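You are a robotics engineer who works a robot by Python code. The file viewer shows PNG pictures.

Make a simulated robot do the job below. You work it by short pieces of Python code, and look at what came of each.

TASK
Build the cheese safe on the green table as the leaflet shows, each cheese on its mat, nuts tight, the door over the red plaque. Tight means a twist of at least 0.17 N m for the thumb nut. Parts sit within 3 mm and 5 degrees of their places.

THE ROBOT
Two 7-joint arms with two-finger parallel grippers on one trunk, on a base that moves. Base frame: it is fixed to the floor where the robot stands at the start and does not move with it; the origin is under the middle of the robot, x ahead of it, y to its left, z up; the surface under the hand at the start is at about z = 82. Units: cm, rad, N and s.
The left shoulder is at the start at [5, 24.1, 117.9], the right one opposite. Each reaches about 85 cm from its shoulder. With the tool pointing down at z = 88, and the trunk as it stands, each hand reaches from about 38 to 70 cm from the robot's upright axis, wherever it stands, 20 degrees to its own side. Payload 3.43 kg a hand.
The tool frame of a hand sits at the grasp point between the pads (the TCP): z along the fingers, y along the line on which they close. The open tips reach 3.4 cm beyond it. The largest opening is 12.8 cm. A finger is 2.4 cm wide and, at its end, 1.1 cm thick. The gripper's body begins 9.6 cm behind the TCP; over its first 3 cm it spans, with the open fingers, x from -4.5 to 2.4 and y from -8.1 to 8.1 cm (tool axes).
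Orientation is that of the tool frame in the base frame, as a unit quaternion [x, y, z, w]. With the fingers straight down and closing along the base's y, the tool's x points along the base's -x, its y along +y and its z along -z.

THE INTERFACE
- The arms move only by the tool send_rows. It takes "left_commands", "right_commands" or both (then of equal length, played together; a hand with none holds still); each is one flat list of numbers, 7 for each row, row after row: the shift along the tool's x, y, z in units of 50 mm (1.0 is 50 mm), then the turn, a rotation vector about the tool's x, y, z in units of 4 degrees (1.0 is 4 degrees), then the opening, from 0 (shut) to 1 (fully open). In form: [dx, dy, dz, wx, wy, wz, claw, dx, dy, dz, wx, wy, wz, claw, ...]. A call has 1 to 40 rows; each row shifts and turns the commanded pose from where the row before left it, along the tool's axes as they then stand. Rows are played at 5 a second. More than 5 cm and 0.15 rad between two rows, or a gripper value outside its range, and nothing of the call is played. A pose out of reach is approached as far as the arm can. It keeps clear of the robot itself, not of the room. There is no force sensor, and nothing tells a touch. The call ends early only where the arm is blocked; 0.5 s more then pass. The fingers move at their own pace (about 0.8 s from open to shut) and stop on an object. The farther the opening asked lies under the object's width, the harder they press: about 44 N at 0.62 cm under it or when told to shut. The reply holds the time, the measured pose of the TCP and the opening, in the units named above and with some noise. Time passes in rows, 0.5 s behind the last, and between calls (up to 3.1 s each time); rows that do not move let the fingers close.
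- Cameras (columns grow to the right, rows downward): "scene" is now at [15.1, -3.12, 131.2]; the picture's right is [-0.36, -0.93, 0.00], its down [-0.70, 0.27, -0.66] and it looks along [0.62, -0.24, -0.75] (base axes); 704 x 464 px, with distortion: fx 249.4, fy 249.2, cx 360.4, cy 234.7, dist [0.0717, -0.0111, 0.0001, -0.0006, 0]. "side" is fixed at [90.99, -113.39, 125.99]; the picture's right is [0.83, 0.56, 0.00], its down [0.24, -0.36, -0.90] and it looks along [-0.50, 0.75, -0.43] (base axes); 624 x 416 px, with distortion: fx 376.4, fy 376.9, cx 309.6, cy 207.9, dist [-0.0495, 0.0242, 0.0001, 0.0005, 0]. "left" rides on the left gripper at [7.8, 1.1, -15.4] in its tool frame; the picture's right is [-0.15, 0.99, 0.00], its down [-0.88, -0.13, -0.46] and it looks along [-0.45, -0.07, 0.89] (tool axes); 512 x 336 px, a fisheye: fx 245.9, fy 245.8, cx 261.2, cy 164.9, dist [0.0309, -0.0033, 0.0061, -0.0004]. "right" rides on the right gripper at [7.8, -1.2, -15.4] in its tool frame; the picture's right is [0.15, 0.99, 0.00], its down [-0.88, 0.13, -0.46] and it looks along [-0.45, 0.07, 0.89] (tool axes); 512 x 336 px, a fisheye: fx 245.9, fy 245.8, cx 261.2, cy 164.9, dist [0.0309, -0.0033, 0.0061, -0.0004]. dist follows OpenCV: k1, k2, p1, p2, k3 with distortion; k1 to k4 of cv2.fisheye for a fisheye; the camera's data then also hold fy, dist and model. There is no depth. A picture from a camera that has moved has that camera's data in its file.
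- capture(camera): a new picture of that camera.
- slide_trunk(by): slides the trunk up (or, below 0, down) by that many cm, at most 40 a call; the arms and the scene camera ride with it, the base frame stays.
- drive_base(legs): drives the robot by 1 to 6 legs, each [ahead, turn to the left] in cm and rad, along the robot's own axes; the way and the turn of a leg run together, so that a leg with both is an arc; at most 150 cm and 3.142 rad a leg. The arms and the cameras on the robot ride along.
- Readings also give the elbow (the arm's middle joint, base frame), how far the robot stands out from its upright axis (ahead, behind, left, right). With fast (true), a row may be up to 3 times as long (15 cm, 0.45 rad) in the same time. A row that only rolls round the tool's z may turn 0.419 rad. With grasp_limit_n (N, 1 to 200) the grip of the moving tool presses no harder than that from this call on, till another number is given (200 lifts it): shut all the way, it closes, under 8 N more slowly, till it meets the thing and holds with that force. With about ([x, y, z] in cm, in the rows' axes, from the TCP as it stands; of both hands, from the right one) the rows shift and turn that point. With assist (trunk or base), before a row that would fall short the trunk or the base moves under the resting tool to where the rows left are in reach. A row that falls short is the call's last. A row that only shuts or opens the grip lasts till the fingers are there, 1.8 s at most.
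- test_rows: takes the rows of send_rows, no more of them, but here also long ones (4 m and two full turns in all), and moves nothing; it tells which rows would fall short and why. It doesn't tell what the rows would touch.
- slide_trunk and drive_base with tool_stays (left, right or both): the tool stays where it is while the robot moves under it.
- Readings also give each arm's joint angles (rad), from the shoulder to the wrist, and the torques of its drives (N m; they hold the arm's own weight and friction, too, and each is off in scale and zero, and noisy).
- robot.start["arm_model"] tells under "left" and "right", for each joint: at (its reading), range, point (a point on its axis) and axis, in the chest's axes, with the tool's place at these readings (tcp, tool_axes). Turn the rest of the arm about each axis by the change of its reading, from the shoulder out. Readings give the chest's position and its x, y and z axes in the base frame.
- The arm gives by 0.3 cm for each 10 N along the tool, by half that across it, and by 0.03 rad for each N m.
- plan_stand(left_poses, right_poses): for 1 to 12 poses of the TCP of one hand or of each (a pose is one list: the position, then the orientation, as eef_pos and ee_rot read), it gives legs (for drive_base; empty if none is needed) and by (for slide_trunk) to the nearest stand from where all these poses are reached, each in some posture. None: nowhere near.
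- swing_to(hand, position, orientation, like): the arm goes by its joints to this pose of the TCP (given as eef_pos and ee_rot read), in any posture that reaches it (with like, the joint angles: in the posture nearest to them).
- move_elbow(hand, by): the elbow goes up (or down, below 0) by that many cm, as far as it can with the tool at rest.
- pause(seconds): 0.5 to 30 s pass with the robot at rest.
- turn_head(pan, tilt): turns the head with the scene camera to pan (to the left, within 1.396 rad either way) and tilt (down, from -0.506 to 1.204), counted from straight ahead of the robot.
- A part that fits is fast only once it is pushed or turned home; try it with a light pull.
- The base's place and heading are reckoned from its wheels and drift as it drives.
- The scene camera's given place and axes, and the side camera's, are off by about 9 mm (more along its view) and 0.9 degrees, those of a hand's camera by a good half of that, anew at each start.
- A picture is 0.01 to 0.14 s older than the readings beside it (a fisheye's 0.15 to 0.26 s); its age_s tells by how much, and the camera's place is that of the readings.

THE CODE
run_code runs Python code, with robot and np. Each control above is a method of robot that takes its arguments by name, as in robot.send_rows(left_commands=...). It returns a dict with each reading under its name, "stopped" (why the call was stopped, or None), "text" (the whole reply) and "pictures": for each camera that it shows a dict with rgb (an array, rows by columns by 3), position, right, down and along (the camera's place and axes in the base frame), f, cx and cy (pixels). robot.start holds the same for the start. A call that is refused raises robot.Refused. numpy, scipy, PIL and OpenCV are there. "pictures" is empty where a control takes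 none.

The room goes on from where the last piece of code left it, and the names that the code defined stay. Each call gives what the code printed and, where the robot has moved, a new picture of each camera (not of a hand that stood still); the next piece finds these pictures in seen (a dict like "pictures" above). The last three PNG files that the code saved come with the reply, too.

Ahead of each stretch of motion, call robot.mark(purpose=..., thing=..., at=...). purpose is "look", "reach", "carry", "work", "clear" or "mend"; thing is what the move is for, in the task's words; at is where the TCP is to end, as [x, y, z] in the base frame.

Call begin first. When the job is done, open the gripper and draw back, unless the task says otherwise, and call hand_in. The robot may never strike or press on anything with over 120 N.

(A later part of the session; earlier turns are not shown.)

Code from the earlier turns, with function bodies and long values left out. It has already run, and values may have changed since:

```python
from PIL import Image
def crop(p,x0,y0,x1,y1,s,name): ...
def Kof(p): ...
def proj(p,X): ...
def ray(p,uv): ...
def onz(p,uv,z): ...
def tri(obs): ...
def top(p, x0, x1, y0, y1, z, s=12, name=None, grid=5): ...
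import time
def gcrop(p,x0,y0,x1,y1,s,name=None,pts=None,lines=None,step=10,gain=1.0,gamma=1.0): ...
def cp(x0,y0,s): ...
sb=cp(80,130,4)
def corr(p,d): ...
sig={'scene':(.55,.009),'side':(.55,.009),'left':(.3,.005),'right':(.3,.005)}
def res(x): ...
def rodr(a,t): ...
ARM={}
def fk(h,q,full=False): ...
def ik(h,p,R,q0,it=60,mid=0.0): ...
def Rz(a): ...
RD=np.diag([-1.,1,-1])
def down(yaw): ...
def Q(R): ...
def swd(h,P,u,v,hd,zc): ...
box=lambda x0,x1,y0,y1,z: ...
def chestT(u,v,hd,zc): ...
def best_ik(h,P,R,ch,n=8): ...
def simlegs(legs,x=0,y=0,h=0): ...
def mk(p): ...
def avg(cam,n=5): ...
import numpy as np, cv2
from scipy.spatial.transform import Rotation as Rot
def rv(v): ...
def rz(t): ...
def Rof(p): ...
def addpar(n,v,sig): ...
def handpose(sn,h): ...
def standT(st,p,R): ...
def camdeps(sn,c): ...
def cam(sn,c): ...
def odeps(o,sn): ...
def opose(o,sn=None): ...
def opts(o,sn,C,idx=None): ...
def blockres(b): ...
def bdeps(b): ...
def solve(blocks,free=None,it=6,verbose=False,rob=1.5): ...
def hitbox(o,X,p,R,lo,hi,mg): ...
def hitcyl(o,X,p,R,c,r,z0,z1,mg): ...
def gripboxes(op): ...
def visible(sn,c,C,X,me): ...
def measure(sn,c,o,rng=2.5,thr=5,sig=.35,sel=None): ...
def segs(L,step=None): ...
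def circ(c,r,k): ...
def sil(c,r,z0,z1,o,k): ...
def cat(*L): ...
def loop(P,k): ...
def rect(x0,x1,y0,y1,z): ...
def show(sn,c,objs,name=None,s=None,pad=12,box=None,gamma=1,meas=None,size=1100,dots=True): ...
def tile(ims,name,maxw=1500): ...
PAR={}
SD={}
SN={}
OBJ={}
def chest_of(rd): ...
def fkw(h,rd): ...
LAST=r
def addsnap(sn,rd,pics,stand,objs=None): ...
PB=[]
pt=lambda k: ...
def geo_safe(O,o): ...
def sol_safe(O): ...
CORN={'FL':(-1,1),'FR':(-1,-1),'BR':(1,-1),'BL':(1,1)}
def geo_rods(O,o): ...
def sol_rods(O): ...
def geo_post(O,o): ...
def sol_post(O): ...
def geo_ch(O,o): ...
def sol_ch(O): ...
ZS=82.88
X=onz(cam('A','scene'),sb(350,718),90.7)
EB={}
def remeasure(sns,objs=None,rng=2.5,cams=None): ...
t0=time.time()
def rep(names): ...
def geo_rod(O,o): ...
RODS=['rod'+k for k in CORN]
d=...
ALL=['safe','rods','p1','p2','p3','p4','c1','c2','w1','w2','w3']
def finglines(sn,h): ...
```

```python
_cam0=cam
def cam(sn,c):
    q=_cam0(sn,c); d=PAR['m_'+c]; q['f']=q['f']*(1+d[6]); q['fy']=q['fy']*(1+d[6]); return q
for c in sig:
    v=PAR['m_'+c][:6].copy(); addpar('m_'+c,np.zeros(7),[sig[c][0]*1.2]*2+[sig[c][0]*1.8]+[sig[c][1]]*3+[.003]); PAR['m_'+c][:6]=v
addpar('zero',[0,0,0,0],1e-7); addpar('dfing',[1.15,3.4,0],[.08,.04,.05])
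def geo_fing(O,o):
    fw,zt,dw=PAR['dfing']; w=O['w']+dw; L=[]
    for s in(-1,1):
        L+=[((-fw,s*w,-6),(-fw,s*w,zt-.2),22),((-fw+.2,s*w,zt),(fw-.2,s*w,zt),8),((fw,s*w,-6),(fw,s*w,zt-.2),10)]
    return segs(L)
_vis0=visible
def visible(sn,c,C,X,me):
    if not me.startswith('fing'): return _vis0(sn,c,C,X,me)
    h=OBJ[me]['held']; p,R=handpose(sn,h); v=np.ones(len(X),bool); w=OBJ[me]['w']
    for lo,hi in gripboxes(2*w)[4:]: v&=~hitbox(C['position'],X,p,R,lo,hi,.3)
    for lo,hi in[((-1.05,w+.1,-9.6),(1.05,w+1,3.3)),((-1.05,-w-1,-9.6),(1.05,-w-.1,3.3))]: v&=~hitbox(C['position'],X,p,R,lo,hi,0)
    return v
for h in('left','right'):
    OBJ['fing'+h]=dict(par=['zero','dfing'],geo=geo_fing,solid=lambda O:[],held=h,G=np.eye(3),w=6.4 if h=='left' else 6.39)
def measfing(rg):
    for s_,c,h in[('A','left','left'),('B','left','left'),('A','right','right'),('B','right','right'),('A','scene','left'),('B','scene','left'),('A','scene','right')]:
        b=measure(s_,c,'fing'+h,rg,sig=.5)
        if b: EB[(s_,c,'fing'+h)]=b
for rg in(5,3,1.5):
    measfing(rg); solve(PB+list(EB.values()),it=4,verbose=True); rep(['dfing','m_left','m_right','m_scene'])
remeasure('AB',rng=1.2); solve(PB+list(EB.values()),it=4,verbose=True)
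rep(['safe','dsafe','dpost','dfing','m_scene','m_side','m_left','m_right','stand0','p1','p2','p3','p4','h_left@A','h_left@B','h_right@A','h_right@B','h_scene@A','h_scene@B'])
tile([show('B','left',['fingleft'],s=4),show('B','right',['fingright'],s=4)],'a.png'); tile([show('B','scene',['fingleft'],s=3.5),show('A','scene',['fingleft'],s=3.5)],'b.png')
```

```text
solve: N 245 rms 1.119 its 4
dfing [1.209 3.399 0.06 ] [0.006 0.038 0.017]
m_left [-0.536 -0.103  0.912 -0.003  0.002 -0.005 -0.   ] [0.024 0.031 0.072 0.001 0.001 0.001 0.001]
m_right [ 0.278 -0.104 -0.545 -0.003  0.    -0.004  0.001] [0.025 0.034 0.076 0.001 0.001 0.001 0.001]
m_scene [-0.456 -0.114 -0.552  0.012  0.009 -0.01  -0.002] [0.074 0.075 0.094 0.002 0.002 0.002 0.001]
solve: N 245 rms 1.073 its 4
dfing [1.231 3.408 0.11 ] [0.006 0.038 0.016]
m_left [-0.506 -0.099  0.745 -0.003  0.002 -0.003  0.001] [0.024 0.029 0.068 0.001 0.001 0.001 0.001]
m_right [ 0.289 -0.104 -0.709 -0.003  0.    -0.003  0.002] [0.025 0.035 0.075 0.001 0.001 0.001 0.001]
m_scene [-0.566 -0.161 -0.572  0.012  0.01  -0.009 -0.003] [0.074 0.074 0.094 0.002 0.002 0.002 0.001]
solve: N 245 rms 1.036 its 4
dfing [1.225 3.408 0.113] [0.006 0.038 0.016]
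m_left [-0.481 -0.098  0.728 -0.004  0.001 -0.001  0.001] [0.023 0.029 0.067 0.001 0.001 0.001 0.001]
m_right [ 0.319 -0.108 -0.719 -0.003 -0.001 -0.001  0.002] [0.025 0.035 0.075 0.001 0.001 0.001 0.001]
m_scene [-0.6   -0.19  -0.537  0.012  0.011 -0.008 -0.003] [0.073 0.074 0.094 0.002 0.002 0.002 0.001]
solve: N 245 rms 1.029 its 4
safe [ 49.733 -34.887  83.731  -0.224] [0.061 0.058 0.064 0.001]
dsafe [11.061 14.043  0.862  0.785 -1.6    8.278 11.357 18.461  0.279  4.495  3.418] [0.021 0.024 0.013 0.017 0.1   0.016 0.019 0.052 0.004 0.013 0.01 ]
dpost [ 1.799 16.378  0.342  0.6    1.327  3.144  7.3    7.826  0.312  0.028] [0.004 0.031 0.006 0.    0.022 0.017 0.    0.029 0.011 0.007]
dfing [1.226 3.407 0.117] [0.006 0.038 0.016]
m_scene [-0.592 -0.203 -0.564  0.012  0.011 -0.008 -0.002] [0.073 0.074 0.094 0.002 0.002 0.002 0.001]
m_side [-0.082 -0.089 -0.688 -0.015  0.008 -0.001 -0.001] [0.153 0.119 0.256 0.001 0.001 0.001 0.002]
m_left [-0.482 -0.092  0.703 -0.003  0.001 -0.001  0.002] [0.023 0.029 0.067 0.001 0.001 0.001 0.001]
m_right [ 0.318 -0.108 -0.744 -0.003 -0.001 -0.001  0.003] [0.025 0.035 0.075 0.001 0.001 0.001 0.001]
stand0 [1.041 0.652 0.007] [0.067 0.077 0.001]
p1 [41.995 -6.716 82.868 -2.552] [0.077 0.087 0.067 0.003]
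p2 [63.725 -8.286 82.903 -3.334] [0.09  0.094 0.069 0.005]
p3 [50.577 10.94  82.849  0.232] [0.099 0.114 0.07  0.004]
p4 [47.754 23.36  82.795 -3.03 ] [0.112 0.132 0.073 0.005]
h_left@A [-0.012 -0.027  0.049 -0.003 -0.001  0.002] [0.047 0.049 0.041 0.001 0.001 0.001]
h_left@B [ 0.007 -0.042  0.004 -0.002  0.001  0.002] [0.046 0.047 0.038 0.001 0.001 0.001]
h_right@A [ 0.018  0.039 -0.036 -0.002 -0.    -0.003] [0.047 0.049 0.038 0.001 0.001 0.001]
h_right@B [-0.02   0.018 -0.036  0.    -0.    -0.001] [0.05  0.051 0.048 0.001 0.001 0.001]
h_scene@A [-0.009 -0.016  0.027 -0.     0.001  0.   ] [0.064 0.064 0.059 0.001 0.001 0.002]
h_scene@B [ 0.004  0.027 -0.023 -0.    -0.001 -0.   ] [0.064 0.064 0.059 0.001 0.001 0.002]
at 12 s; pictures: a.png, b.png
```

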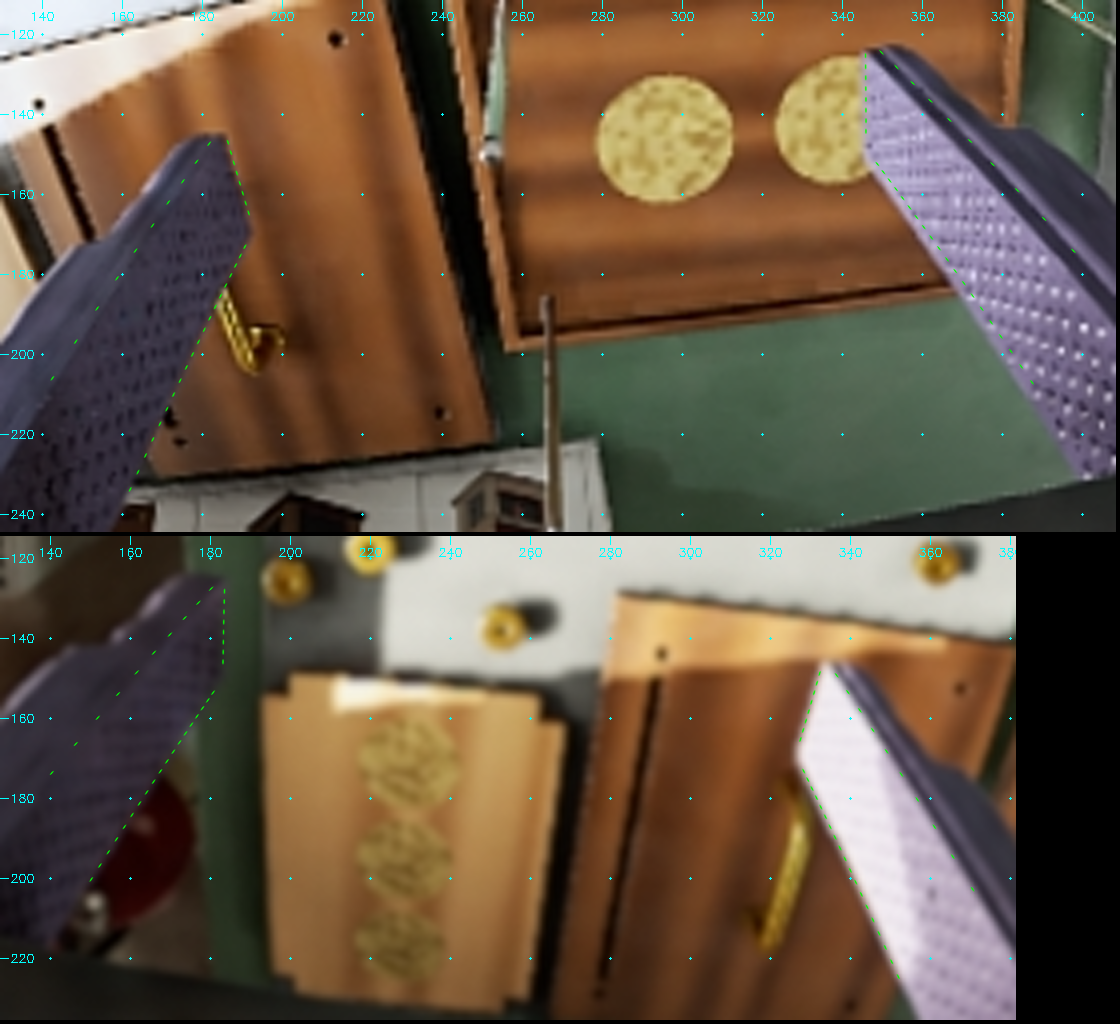

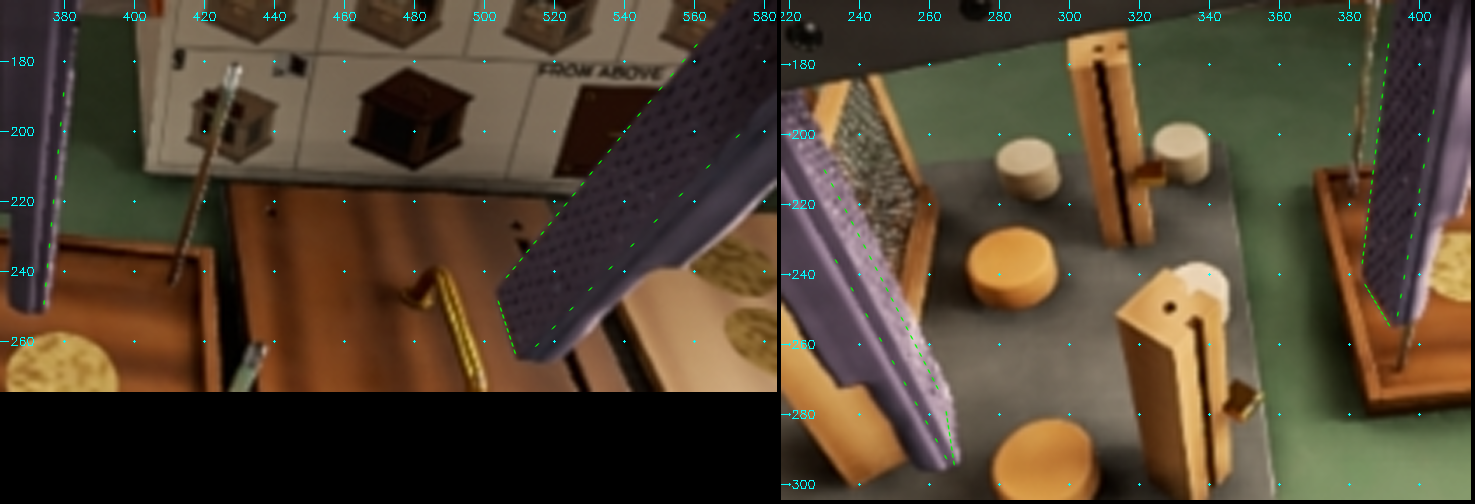

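```python
def geo_fing(O,o):
    fw,zt,dw=PAR['dfing']; w=O['w']+dw; L=[]
    for s in(-1,1): L+=[((-fw,s*w,-6),(-fw,s*w,zt-.2),22),((-fw+.2,s*w,zt),(fw-.2,s*w,zt),8)]
    return segs(L)
for h in('left','right'): OBJ['fing'+h]['geo']=geo_fing
addpar('dfing',[1.18,3.4,0],[.05,.04,.03])
for rg in(3,1.5):
    measfing(rg); EB.pop(('B','scene','fingleft'),None); solve(PB+list(EB.values()),it=4,verbose=True)
rep(['dfing','m_left','m_right','m_scene','safe','p1'])
src2=r'''
def slerp(R0,R1,t): return R0@rv(Rot.from_matrix(R0.T@R1).as_rotvec()*t)
def mix(a,b,t): return (a[0]+(b[0]-a[0])*t,slerp(a[1],b[1],t),a[2]+(b[2]-a[2])*t)
ROTL=22.
def pdist(a,b): return max(np.linalg.norm(a[0]-b[0]),ROTL*np.linalg.norm(Rot.from_matrix(a[1].T@b[1]).as_rotvec()),1e-6)
def W(p=None,R=None,o=None,v=20,r=6): return dict(p=p,R=R,o=o,v=v,r=r)
def plan(h,wps,acc=35,start=None):
    cur=start or CMD[h]; K=[cur];V=[];RR=[0]
    for w in wps:
        cur=(np.array(w['p'],float) if w['p'] is not None else cur[0],w['R'] if w['R'] is not None else cur[1],w['o'] if w['o'] is not None else cur[2]); K.append(cur);V.append(w['v']);RR.append(w['r'])
    L=[pdist(a,b) for a,b in zip(K[:-1],K[1:])]; n=len(L); RR[-1]=0
    rin=[0]+[min(RR[i],L[i-1]*(.5 if i>1 else .9)) for i in range(1,n)]+[0]; rout=[0]+[min(RR[i],L[i]*(.5 if i<n-1 else .9)) for i in range(1,n)]+[0]
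    D=[K[0]];VV=[V[0]]
    for i in range(n):
        t0=rout[i]/L[i]; t1=1-rin[i+1]/L[i]
        for t in np.linspace(t0,t1,max(2,int((t1-t0)*L[i]/.2)+2))[1:]: D.append(mix(K[i],K[i+1],t));VV.append(V[i])
        if i<n-1 and rin[i+1]>0:
            a=D[-1]; c=mix(K[i+1],K[i+2],rout[i+1]/L[i+1])
            for t in np.linspace(0,1,max(4,int((rin[i+1]+rout[i+1])/.2)))[1:]: D.append(mix(mix(a,K[i+1],t),mix(K[i+1],c,t),t));VV.append(V[i]+(V[i+1]-V[i])*t)
    dp=np.array([np.linalg.norm(a[0]-b[0]) for a,b in zip(D[:-1],D[1:])]); dr=np.array([np.linalg.norm(Rot.from_matrix(a[1].T@b[1]).as_rotvec()) for a,b in zip(D[:-1],D[1:])])
    ds=np.maximum(np.maximum(dp,ROTL*dr),1e-6); v=np.array(VV,float); v[1:]=np.minimum(v[1:],WMAX*ds/np.maximum(dr,1e-9)); v[0]=v[-1]=0
    for i in range(1,len(v)): v[i]=min(v[i],np.sqrt(v[i-1]**2+2*acc*ds[i-1]))
    for i in range(len(v)-2,-1,-1): v[i]=min(v[i],np.sqrt(v[i+1]**2+2*acc*ds[i]))
    T=np.r_[0,np.cumsum(2*ds/np.maximum(v[1:]+v[:-1],1e-3))]; N=max(1,int(np.ceil(T[-1]/.2))); out=[]
    for t in np.arange(1,N+1)*T[-1]/N:
        i=min(np.searchsorted(T,t)-1,len(D)-2); out.append(mix(D[i],D[i+1],min(1,(t-T[i])/(T[i+1]-T[i]))))
    return out
WMAX=.68
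def rows_of(h,tr,start=None):
    p,R,o=start or CMD[h]; rows=[]
    for q,S,op in tr:
        rows+=list(R.T@(q-p)/5)+list(np.degrees(Rot.from_matrix(R.T@S).as_rotvec())/4)+[float(np.clip(op/12.8,0,1))]; p,R=q,S
    return [round(float(x),6) for x in rows]
def hold(tr,n,o=None,h=None):
    e=tr[-1] if tr else CMD[h]; return list(tr)+[(e[0],e[1],e[2] if o is None else o)]*n
def simq(h,tr,q=None):
    o,Rc=chest_of(LAST); q=np.array(LAST[h+'_joint angles']) if q is None else q; lo,hi=ARM[h]['rng'].T; Q_=[];E=[]
    for p,R,_ in tr:
        q,ep,er=ik(h,Rc.T@(p-o),Rc.T@R,q,8,mid=.01); Q_.append(q);E.append(ep)
    Q_=np.array(Q_); print(' sim',h,'rows',len(tr),'maxerr %.2f'%max(E),'margins',np.minimum(Q_-lo,hi-Q_).min(0).round(2),'end',q.round(2)); return q
def test(**trs):
    n=max(len(t) for t in trs.values()); kw={}
    for h,t in trs.items():
        t=hold(t,n-len(t),h=h)
        if n>40: t=[t[i] for i in np.linspace(0,n-1,40).round().astype(int)]
        kw[h+'_commands']=rows_of(h,t)
    return robot.test_rows(**kw)['text']
def meas(h,rd=None):
    rd=rd or LAST; E=[(np.array(rd[h+'_eef_pos'],float),Rot.from_quat(rd[h+'_ee_rot']).as_matrix()),fkw(h,rd)]
    return np.mean([e[0] for e in E],0),Rot.from_matrix([e[1] for e in E]).mean().as_matrix()
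def status(h):
    p,R=meas(h); c=CMD[h]
    print(h,'t',LAST['clock'],'read',LAST[h+'_eef_pos'],'read-cmd',(np.array(LAST[h+'_eef_pos'])-c[0]).round(2),'fk-cmd',(fkw(h,LAST)[0]-c[0]).round(2),'rot(deg)',np.degrees(Rot.from_matrix(R@c[1].T).as_rotvec()).round(2),'open',LAST[h+'_opening'],'chest z',LAST['chest position'][2],'\n   q',LAST[h+'_joint angles'],'tau',LAST[h+'_joint torques'],'elbow',LAST[h+'_elbow'])
def go(left=None,right=None,quiet=False,**kw):
    global LAST
    trs={h:t for h,t in(('left',left),('right',right)) if t is not None}; n=max(len(t) for t in trs.values())
    trs={h:hold(t,n-len(t),h=h) for h,t in trs.items()}
    for i in range(0,n,40):
        r=robot.send_rows(**{h+'_commands':rows_of(h,t[i:i+40]) for h,t in trs.items()},**kw); LAST=r; LOG.append((r['clock'],{h:t[i:i+40] for h,t in trs.items()},{k:v for k,v in r.items() if k!='pictures'}))
        for h,t in trs.items(): CMD[h]=t[i:i+40][-1]
        extra=[l for l in r['text'].split('\n') if l.split(':')[0] not in KNOWN]
        if r['stopped'] or extra: print('!!',r['stopped'],extra)
        if r['stopped']: 
            for h in trs: status(h)
            raise RuntimeError('stopped')
    if not quiet:
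        for h in trs: status(h)
    return r
def snap(sn,cams=('scene','left','right','side'),n=3):
    addsnap(sn,LAST,{c:avg(c,n) for c in cams},STAND,ALL); return sn
def yawof(R): return np.degrees(np.arctan2(-R[1,0],-R[0,0]))
'''
open('lib2.py','w').write(src2); exec(src2)
KNOWN={l.split(':')[0] for l in LAST['text'].split('\n')}; LOG=[]; STAND=1
CMD={}
for h in('left','right'):
    p,R=handpose('B',h); print(h,p,np.degrees(Rot.from_matrix(R@RD.T).as_rotvec())); CMD[h]=(p,down(np.degrees(np.arctan2(LAST['chest axes'][0][1],LAST['chest axes'][0][0]))),12.8)
P=PAR['p1']; y1=np.degrees(P[3])+90; print(y1)
pre=np.r_[P[:2],P[2]+13+9.5]
tr=plan('left',[W(pre+[0,-6,6],down(y1+8),7,r=14),W(pre,down(y1),6.2)])
q=simq('left',tr); print(test(left=tr))
tr2=plan('left',[W(pre-[0,0,9.5])],start=tr[-1]); simq('left',tr2,q); print(test(left=tr+tr2))
```

```text
solve: N 245 rms 1.018 its 4
solve: N 245 rms 1.011 its 3
dfing [1.185 3.386 0.048] [0.048 0.038 0.016]
m_left [-0.426 -0.243  0.81  -0.004  0.001 -0.008 -0.001] [0.026 0.05  0.068 0.001 0.001 0.001 0.001]
m_right [ 0.317 -0.137 -0.531 -0.003 -0.001 -0.003  0.   ] [0.029 0.055 0.078 0.001 0.001 0.001 0.001]
m_scene [-0.563 -0.054 -0.725  0.012  0.009 -0.011 -0.   ] [0.075 0.082 0.1   0.002 0.002 0.002 0.001]
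safe [ 49.611 -34.785  83.634  -0.22 ] [0.078 0.059 0.066 0.001]
p1 [41.739 -6.614 82.751 -2.548] [0.094 0.086 0.069 0.003]
left [ 35.75  -41.257 113.651] [ -0.138   0.025 -12.159]
right [ 24.347 -74.563 113.595] [ -0.055  -0.017 -12.264]
-55.97228260197221
 sim left rows 13 maxerr 0.00 margins [0.82 0.5  1.07 0.14 1.66 0.17 0.15] end [ 1.88  1.36 -1.44  2.37 -1.21  1.82 -2.85]
every row is in reach
 sim left rows 6 maxerr 0.00 margins [1.09 1.14 0.96 0.06 1.35 0.2  0.13] end [ 1.66  1.42 -1.6   2.45 -1.52  1.6  -2.88]
every row is in reach
at 12 s; pictures: scene, side
```

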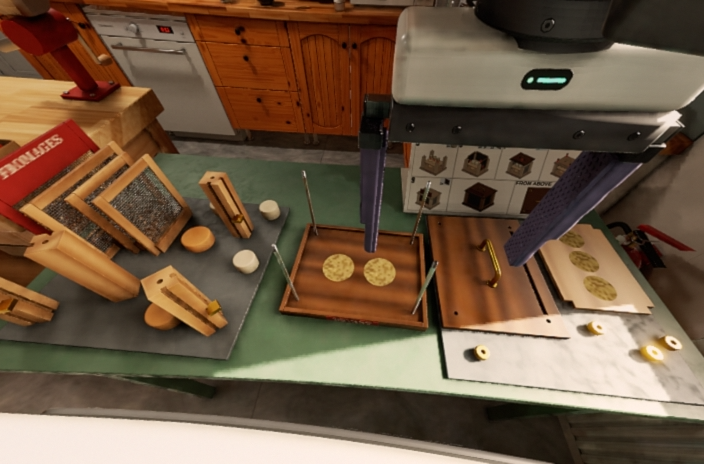

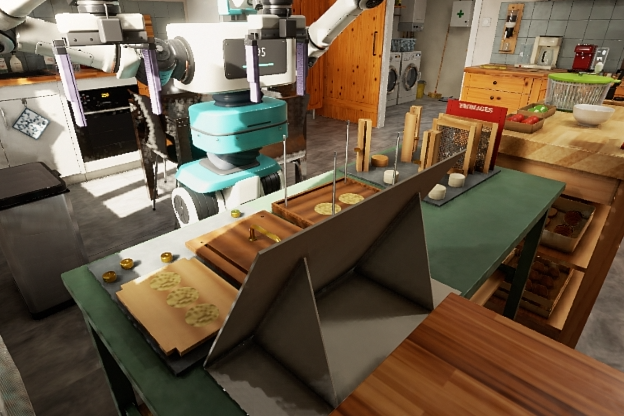

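```python
y1=np.degrees(P[3])+180
tr=plan('left',[W(pre+[0,-6,6],down(y1-8),7,r=14),W(pre,down(y1),6.2)])
q=simq('left',tr)
robot.mark(purpose='reach',thing='first post',at=(pre-[0,0,9.5]).round(1).tolist())
go(left=tr)
snap('C')
remeasure(['C'],rng=2.5); solve([b for b in EB.values() if b['sn']=='C'],free=lambda n:n.endswith('@C'),verbose=True)
remeasure(['C'],rng=1.3); solve(PB+list(EB.values()),it=4,verbose=True)
rep(['m_left','m_right','m_scene','safe','p1','h_left@C','h_right@C','h_scene@C'])
print(handpose('C','left')[0]-CMD['left'][0],[ (e[0]-CMD['left'][0]).round(2) for e in SN['C']['left_E']])
show('C','left',ALL,'a.png',size=1400)
```

```text
sim left rows 13 maxerr 0.00 margins [0.75 0.5  0.84 0.14 1.67 0.24 1.52] end [ 2.15  1.36 -1.72  2.37 -1.19  1.77 -1.3 ]
!! None ["left joints allow a turn about the tool's z of: [1.745, -4.189]"]
left t 15.6 read [41.54, -6.54, 105.36] read-cmd [-0.2   0.07  0.11] fk-cmd [-0.18 -0.02  0.04] rot(deg) [-0.17  0.2   0.08] open 6.74 chest z 117.9 
   q [2.103, 1.367, -1.674, 2.37, -1.185, 1.78, -1.293] tau [6.72, -3.92, 4.35, -1.56, -0.02, -0.09, -0.04] elbow [30.69, 20.57, 121.79]
solve: N 18 rms 1.339 its 5
solve: N 263 rms 1.055 its 4
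m_left [-0.421 -0.231  0.808 -0.003  0.    -0.009 -0.001] [0.021 0.048 0.058 0.001 0.001 0.001 0.001]
m_right [ 0.309 -0.141 -0.535 -0.003 -0.001 -0.004  0.001] [0.025 0.052 0.068 0.001 0.001 0.001 0.001]
m_scene [-0.541 -0.03  -0.734  0.012  0.008 -0.012  0.001] [0.06  0.071 0.08  0.001 0.001 0.001 0.001]
safe [ 49.569 -34.782  83.635  -0.218] [0.062 0.037 0.061 0.001]
p1 [41.654 -6.641 82.763 -2.547] [0.064 0.052 0.063 0.003]
h_left@C [ 0.038  0.009  0.035 -0.002 -0.    -0.001] [0.047 0.05  0.035 0.001 0.001 0.001]
h_right@C [-0.038 -0.003  0.015 -0.    -0.    -0.   ] [0.046 0.047 0.054 0.001 0.001 0.001]
h_scene@C [ 0.005  0.001  0.    -0.    -0.     0.   ] [0.053 0.052 0.051 0.001 0.001 0.001]
[-0.134  0.034  0.103] [array([-0.2 ,  0.07,  0.11]), array([-0.18, -0.02,  0.04]), array([-0.14,  0.02,  0.06])]
at 16 s; pictures: scene, left, side, a.png
```

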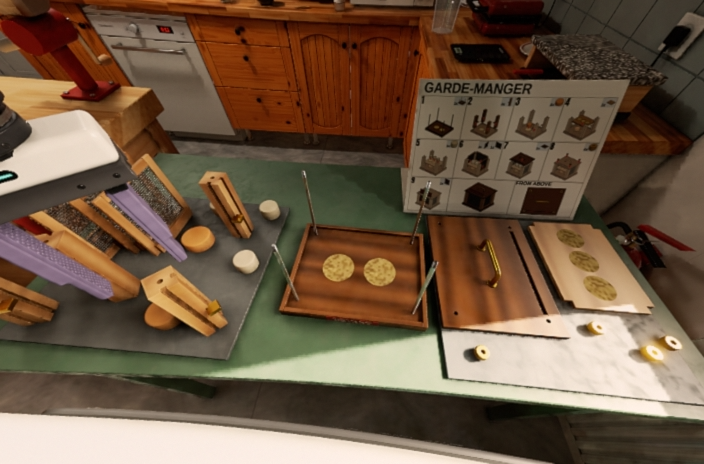

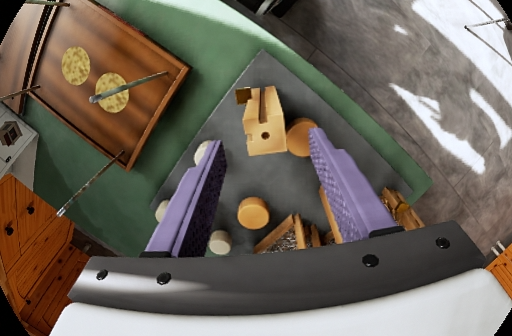

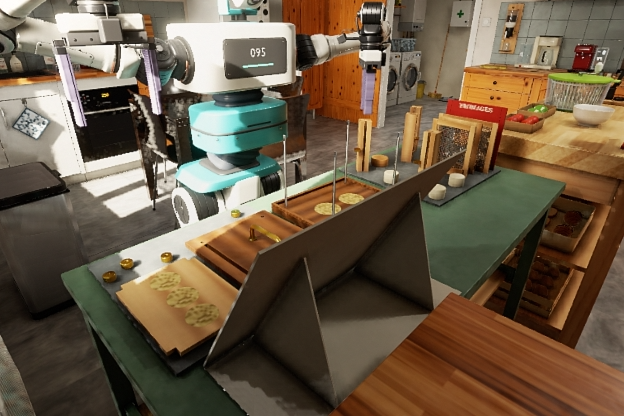

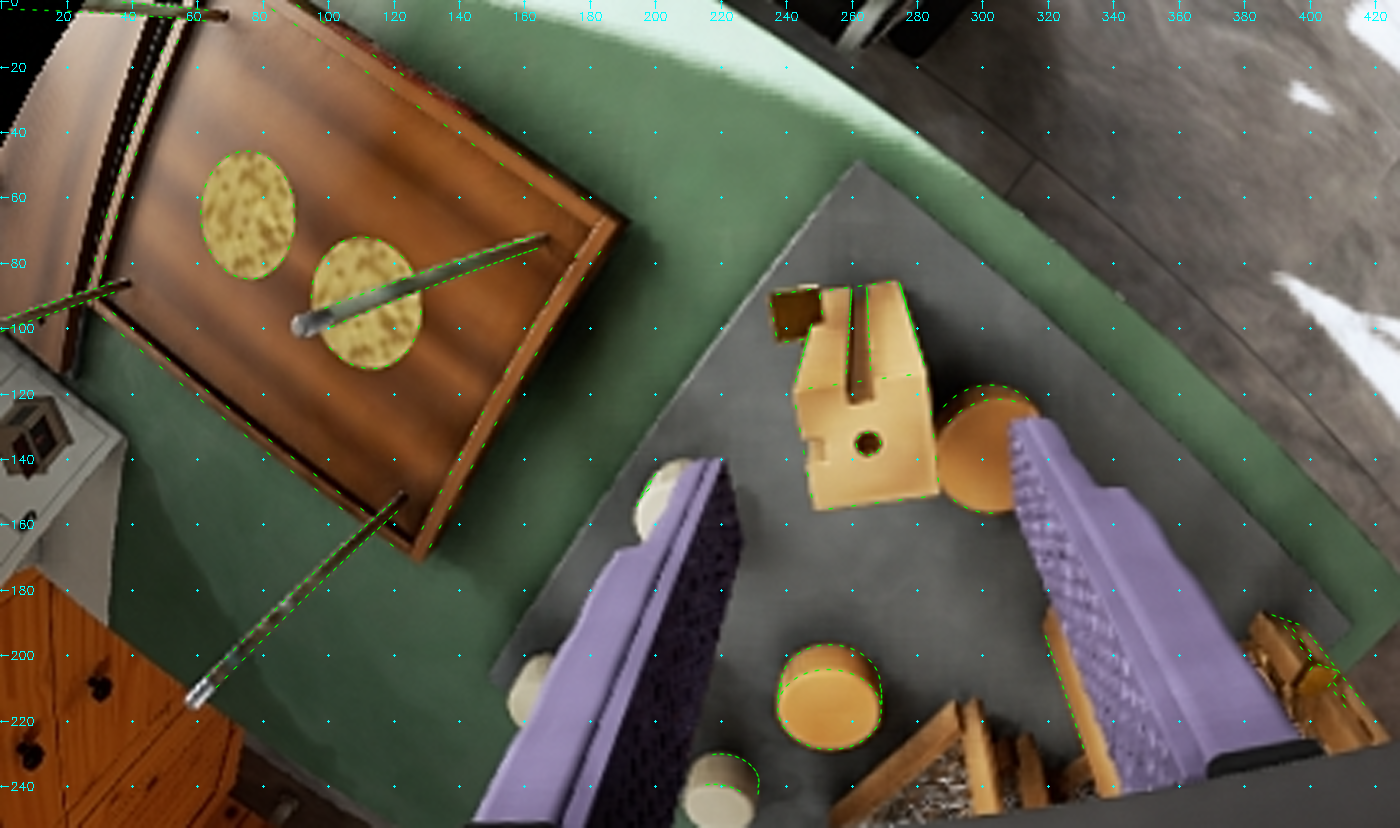

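```python
KNOWN|={"left joints allow a turn about the tool's z of","right joints allow a turn about the tool's z of"}
def showl(sn,c,lines,box,s,pts=None,gamma=1): return gcrop(cam(sn,c),*box,s,lines=lines,pts=pts,step=20,gamma=gamma)
def dens(P,n=12): 
    P=np.array(P,float); return np.vstack([np.linspace(a,b,n) for a,b in zip(P[:-1],P[1:])])
def safelines():
    hx,hy,rw,rt,zb,rx,ry,H,rr,my,mr=PAR['dsafe']; p,R=opose('safe'); L=[]
    for q in(rect(-hx,hx,-hy,hy,rt),rect(-hx+rw,hx-rw,-hy+rw,hy-rw,rt)): L.append(dens(q+q[:1])@R.T+p)
    for sx,sy in CORN.values(): L.append(dens([(sx*rx,sy*ry,0),(sx*rx,sy*ry,H)])@R.T+p)
    return L
Image.fromarray(showl('C','left',safelines(),(0,0,200,225),5.5,gamma=.8)).save('a.png')
Image.fromarray(showl('C','scene',safelines(),(262,162,445,338),7,gamma=.8)).save('b.png')
Image.fromarray(showl('B','left',safelines(),(232,78,440,255),6.5,gamma=.8)).save('c.png')
```

```text
at 16 s; pictures: a.png, b.png, c.png
```

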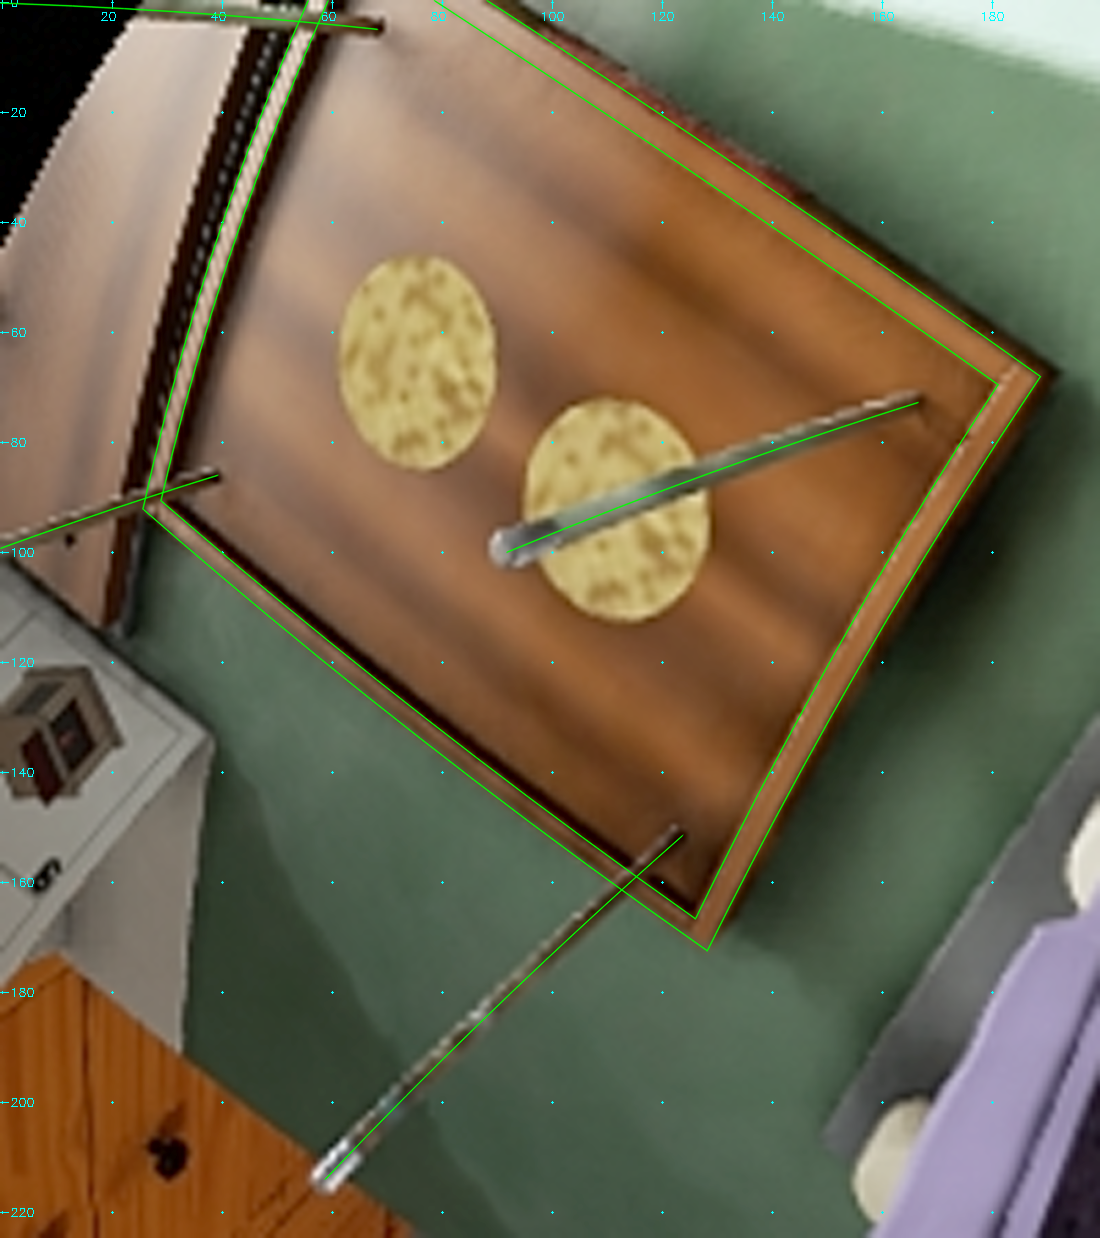

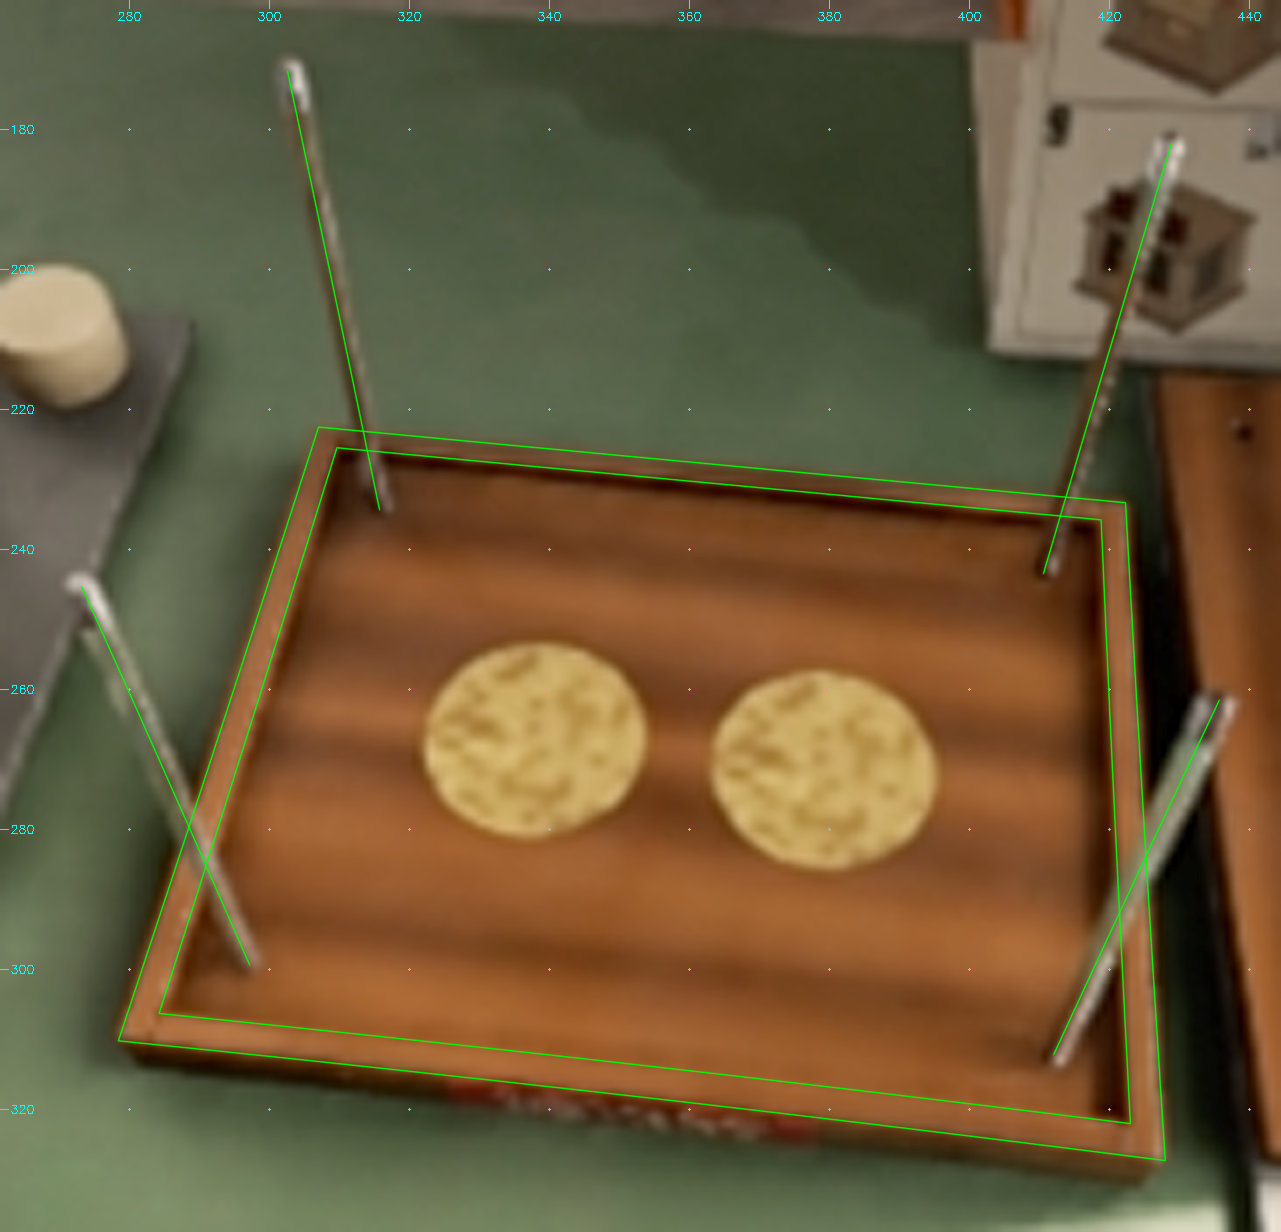

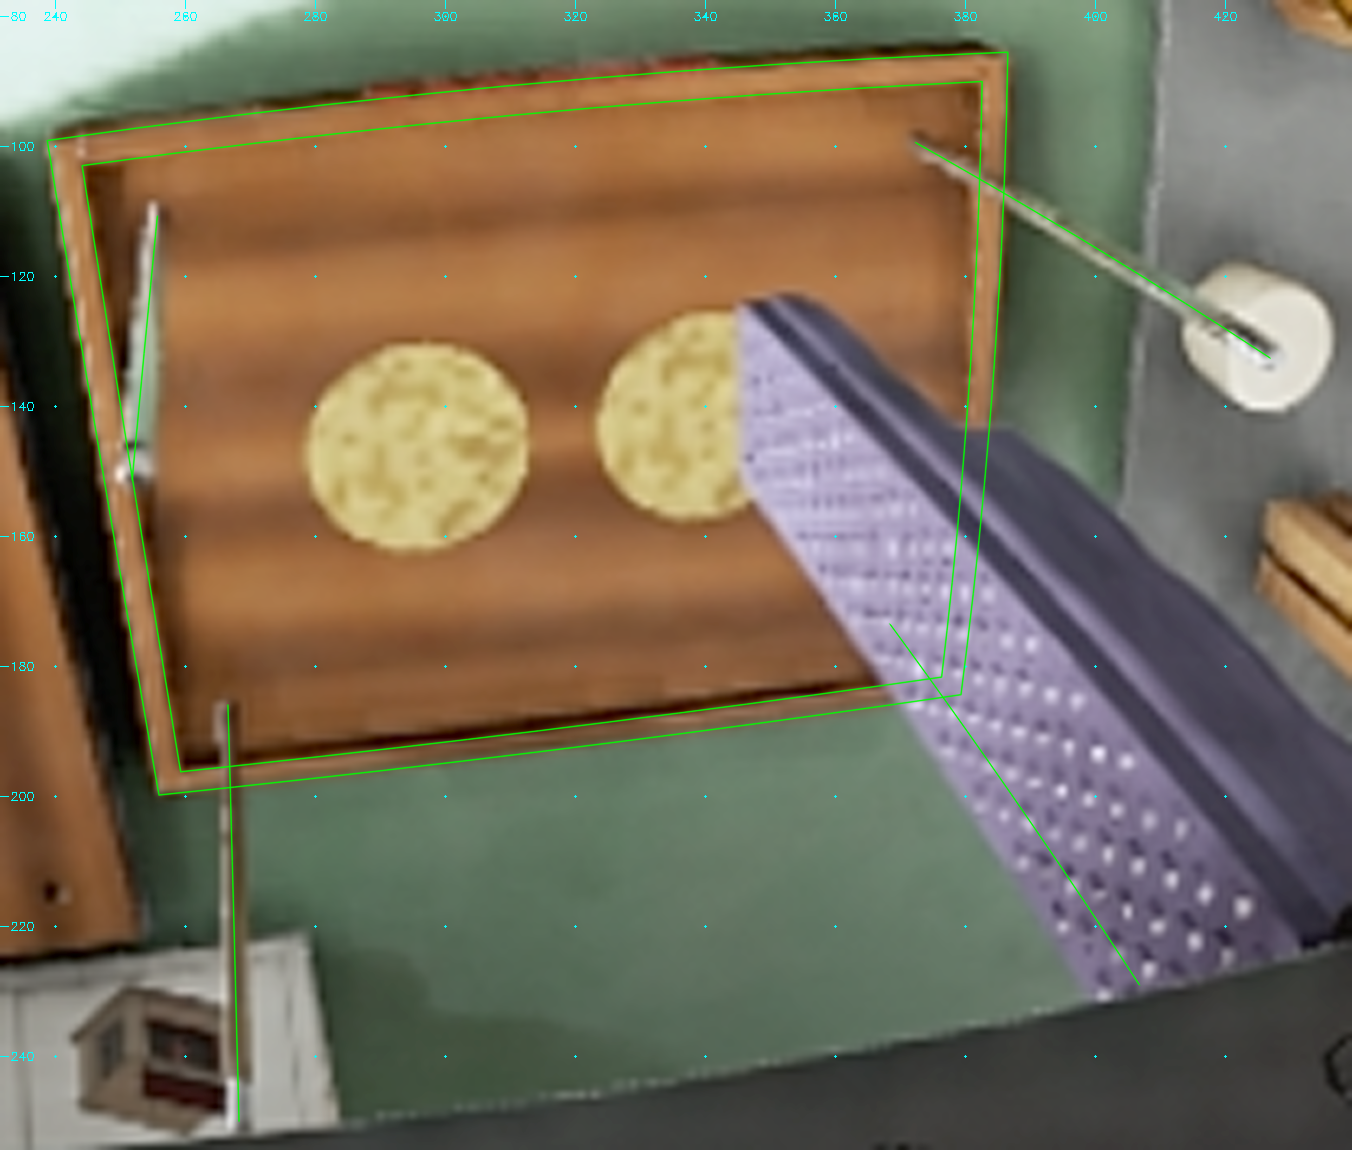

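```python
OFF={'left':np.zeros(3),'right':np.zeros(3)}
OFF['left']=handpose('C','left')[0]-CMD['left'][0]
def grabbed(o,h,sig=(.12,.02,.12,.005,.003,.008),center=True,quarter=True,rd=None):
    hp,hR=meas(h,rd); p,R=opose(o); F=hR@RD; l=F.T@(p-hp); Rl=F.T@R; yaw=np.arctan2(Rl[1,0],Rl[0,0]); t=Rot.from_matrix(Rl@rz(-yaw)).as_rotvec()
    print('in hand before squeeze',l,np.degrees(yaw),t[:2])
    if center: l[1]=0; t[0]=0
    if quarter: yaw=np.round(yaw/(np.pi/2))*np.pi/2
    n=o+'h'; addpar(n,np.r_[l,yaw,t[:2]],sig); O=dict(OBJ[o]); O.update(par=[n]+O['par'][1:],held=h,G=RD); OBJ[n]=O
    ALL[ALL.index(o)]=n; return n
def hand_for(n,p,R):
    d=PAR[n]; Rl=rv([d[4],d[5],0])@rz(d[3]); F=R@Rl.T; return np.array(p)-F@d[:3],F@RD
P=PAR['p1']; g=np.r_[P[:2],P[2]+13]-OFF['left']; Rg=down(np.degrees(P[3])+180)
tr=plan('left',[W(g,Rg,5.6,v=12)]); tr=hold(tr,1); tr=hold(tr,1,o=0)
robot.mark(purpose='reach',thing='first post',at=g.round(1).tolist())
go(left=tr)
```

```text
left t 18.0 read [41.47, -6.68, 95.58] read-cmd [-0.32 -0.01 -0.08] fk-cmd [-0.2   0.01  0.04] rot(deg) [-0.1  -0.    0.06] open 3.59 chest z 117.9 
   q [1.857, 1.422, -1.808, 2.459, -1.51, 1.566, -1.3] tau [6.86, -2.98, 4.64, -0.63, 0.07, 0.02, -0.05] elbow [30.13, 21.31, 119.37]
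at 18 s; pictures: scene, left, side
```

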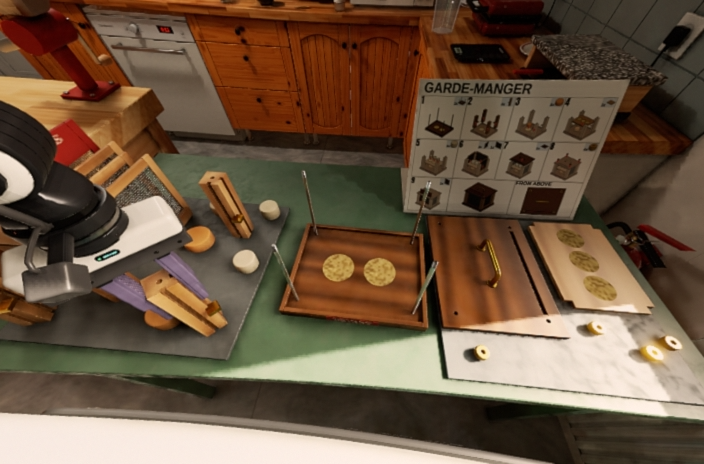

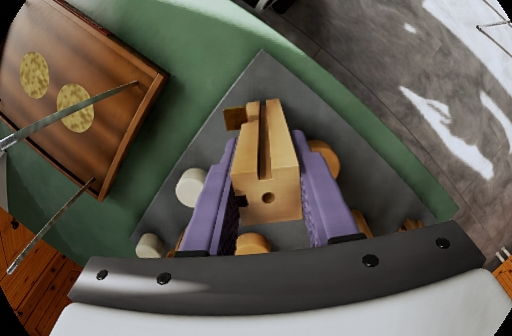

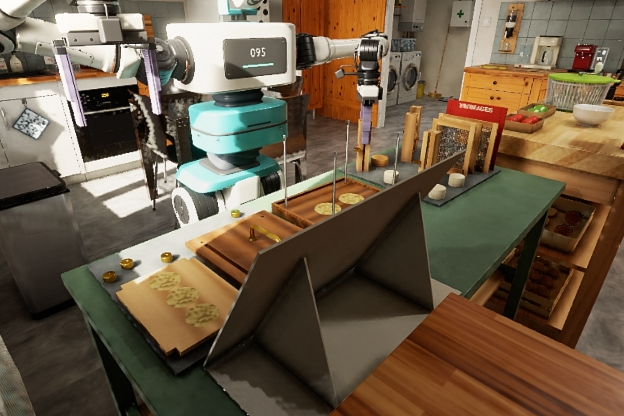

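```python
H1=grabbed('p1','left')
snap('D')
def fitsnap(sn,extra=(),rngs=(2.5,1.3),objs=None):
    for rg in rngs:
        remeasure([sn],objs,rng=rg); solve([b for b in EB.values() if b['sn']==sn or b['o'] in extra],free=lambda n:n.endswith('@'+sn) or n in extra,it=5)
fitsnap('D',[H1]); rep([H1,'h_left@D'])
solve(PB+list(EB.values()),it=3,verbose=True); rep([H1,'h_left@D','m_left','safe','dpost'])
def rodpos(k,z=0):
    p,R=opose('safe'); d=PAR['dsafe']; return p+R@[CORN[k][0]*d[5],CORN[k][1]*d[6],z]
PYAW={'FL':-90,'FR':0,'BR':90,'BL':180}
def postR(k): return rz(PAR['safe'][3]+np.radians(PYAW[k]))
hp,hR=hand_for(H1,rodpos('FL',PAR['dsafe'][7]+1.2),postR('FL')); print(hp,yawof(hR))
OFF['left']=np.array([-.17,0,.04])
c=CMD['left']; hv=hp-OFF['left']
tr=plan('left',[W(c[0]+[0,0,12],slerp(c[1],hR,.15),r=9),W(hv+[-1.2,8,2.2],slerp(c[1],hR,.8),r=7),W(hv,hR,v=10)])
simq('left',tr); print(np.array([t[0]-hv for t in tr]).round(1))
show('D','left',[H1],'a.png',size=800)
```

```text
in hand before squeeze [  0.134  -0.025 -12.877] 179.94304228032973 [ 0.001 -0.001]
p1h [  0.078  -0.019 -12.932   3.143  -0.      0.002] [0.016 0.01  0.023 0.003 0.001 0.001]
h_left@D [-0.07  -0.002  0.073 -0.    -0.     0.   ] [0.008 0.011 0.02  0.001 0.001 0.   ]
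solve: N 287 rms 1.078 its 3
p1h [  0.082  -0.017 -12.92    3.142  -0.      0.002] [0.048 0.012 0.053 0.003 0.001 0.002]
h_left@D [-0.038 -0.     0.051 -0.     0.     0.   ] [0.037 0.039 0.034 0.001 0.001 0.001]
m_left [-0.416 -0.215  0.791 -0.003  0.    -0.008 -0.001] [0.018 0.045 0.052 0.001 0.001 0.001 0.001]
safe [ 49.591 -34.784  83.631  -0.219] [0.055 0.031 0.054 0.001]
dpost [ 1.801 16.394  0.346  0.6    1.33   3.155  7.3    7.827  0.338  0.032] [0.003 0.021 0.004 0.    0.013 0.01  0.    0.02  0.007 0.004]
[ 43.938 -21.999 116.227] 77.45710058282737
 sim left rows 12 maxerr 0.00 margins [0.7  1.11 0.78 0.06 1.37 0.12 1.7 ] end [ 2.25  0.71 -1.62  1.95 -0.94  1.75 -0.3 ]
[[ -2.3  15.3 -19.9]
 [ -2.3  15.3 -17.9]
 [ -2.3  15.2 -14.7]
 [ -2.2  14.7 -10.9]
 [ -2.1  13.7  -7.2]
 [ -1.8  12.   -3.7]
 [ -1.5   9.8  -1.1]
 [ -1.1   7.1   0.4]
 [ -0.7   4.6   0.8]
 [ -0.4   2.4   0.6]
 [ -0.1   0.6   0.2]
 [  0.    0.    0. ]]
at 18 s; pictures: a.png
```

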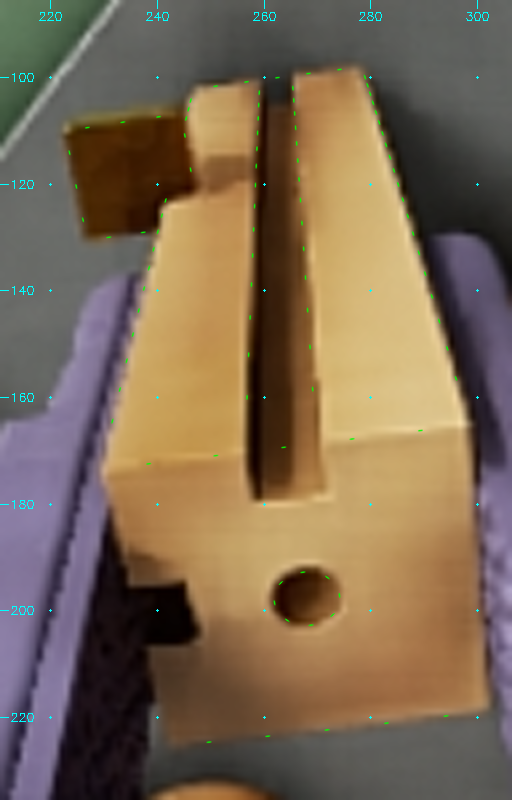

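```python
robot.mark(purpose='carry',thing='first post onto the front left rod',at=(hp-[0,0,19.6]).round(1).tolist())
go(left=tr)
snap('E')
fitsnap('E',[H1]); rep([H1,'h_left@E','h_scene@E'])
solve(PB+list(EB.values()),it=3,verbose=True); rep([H1,'h_left@E','m_left','m_scene','safe','dsafe'])
def posterr(n,sn,k):
    p,R=opose(n,sn); Rs=opose('safe')[1]; tip=rodpos(k,PAR['dsafe'][7]); e=p-tip
    print('post bottom - tip (base axes)',e.round(3),'rot err deg',np.degrees(Rot.from_matrix(R@postR(k).T).as_rotvec()).round(2)); return e,R@postR(k).T
posterr(H1,'E','FL')
def axline(n,sn,z0=-6,z1=0):
    p,R=opose(n,sn); return dens([p+R@[0,0,z0],p+R@[0,0,z1]])
def tipview(sn,n,k,cams=('scene','side','left','right'),s=9,hw=26):
    ims=[]
    for c in cams:
        C=cam(sn,c); uv=proj(C,rodpos(k,PAR['dsafe'][7])); box=[uv[0]-hw,uv[1]-hw,uv[0]+hw,uv[1]+hw]
        if not(0<uv[0]<C['rgb'].shape[1] and 0<uv[1]<C['rgb'].shape[0]): continue
        ims.append(show(sn,c,[n,'rods'],box=box,s=s))
    return ims
tile(tipview('E',H1,'FL',s=12,hw=30),'a.png')
```

```text
left t 20.9 read [43.9, -22.07, 116.23] read-cmd [-0.21 -0.07  0.04] fk-cmd [-0.18  0.01  0.1 ] rot(deg) [ 0.04 -0.1  -0.01] open 3.59 chest z 117.91 
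   q [2.304, 0.712, -1.672, 1.953, -0.916, 1.717, -0.316] tau [11.54, -1.62, 5.79, -2.85, 0.14, -0.1, -0.11] elbow [39.65, 7.02, 134.28]
p1h [  0.079  -0.015 -12.93    3.139   0.      0.003] [0.01  0.007 0.015 0.002 0.001 0.001]
h_left@E [ 0.087 -0.019  0.04   0.002 -0.001 -0.   ] [0.016 0.016 0.021 0.001 0.001 0.   ]
h_scene@E [ 0.023  0.008 -0.018 -0.    -0.     0.   ] [0.028 0.022 0.025 0.    0.001 0.   ]
solve: N 305 rms 1.09 its 3
p1h [  0.058  -0.015 -12.932   3.139   0.      0.002] [0.039 0.01  0.05  0.002 0.001 0.001]
h_left@E [ 0.059 -0.002  0.029  0.002 -0.    -0.   ] [0.036 0.036 0.032 0.001 0.001 0.001]
m_left [-0.423 -0.242  0.778 -0.003  0.    -0.009 -0.   ] [0.016 0.04  0.049 0.001 0.001 0.001 0.001]
m_scene [-0.549 -0.032 -0.729  0.012  0.009 -0.013  0.001] [0.047 0.056 0.064 0.001 0.001 0.001 0.001]
safe [ 49.555 -34.788  83.643  -0.218] [0.044 0.029 0.053 0.001]
dsafe [11.049 14.016  0.838  0.787 -1.6    8.273 11.354 18.47   0.274  4.502  3.419] [0.012 0.014 0.008 0.01  0.1   0.009 0.011 0.046 0.002 0.007 0.005]
post bottom - tip (base axes) [0.165 0.037 1.252] rot err deg [ 0.09 -0.11 -0.21]
at 21 s; pictures: scene, left, side, a.png
```

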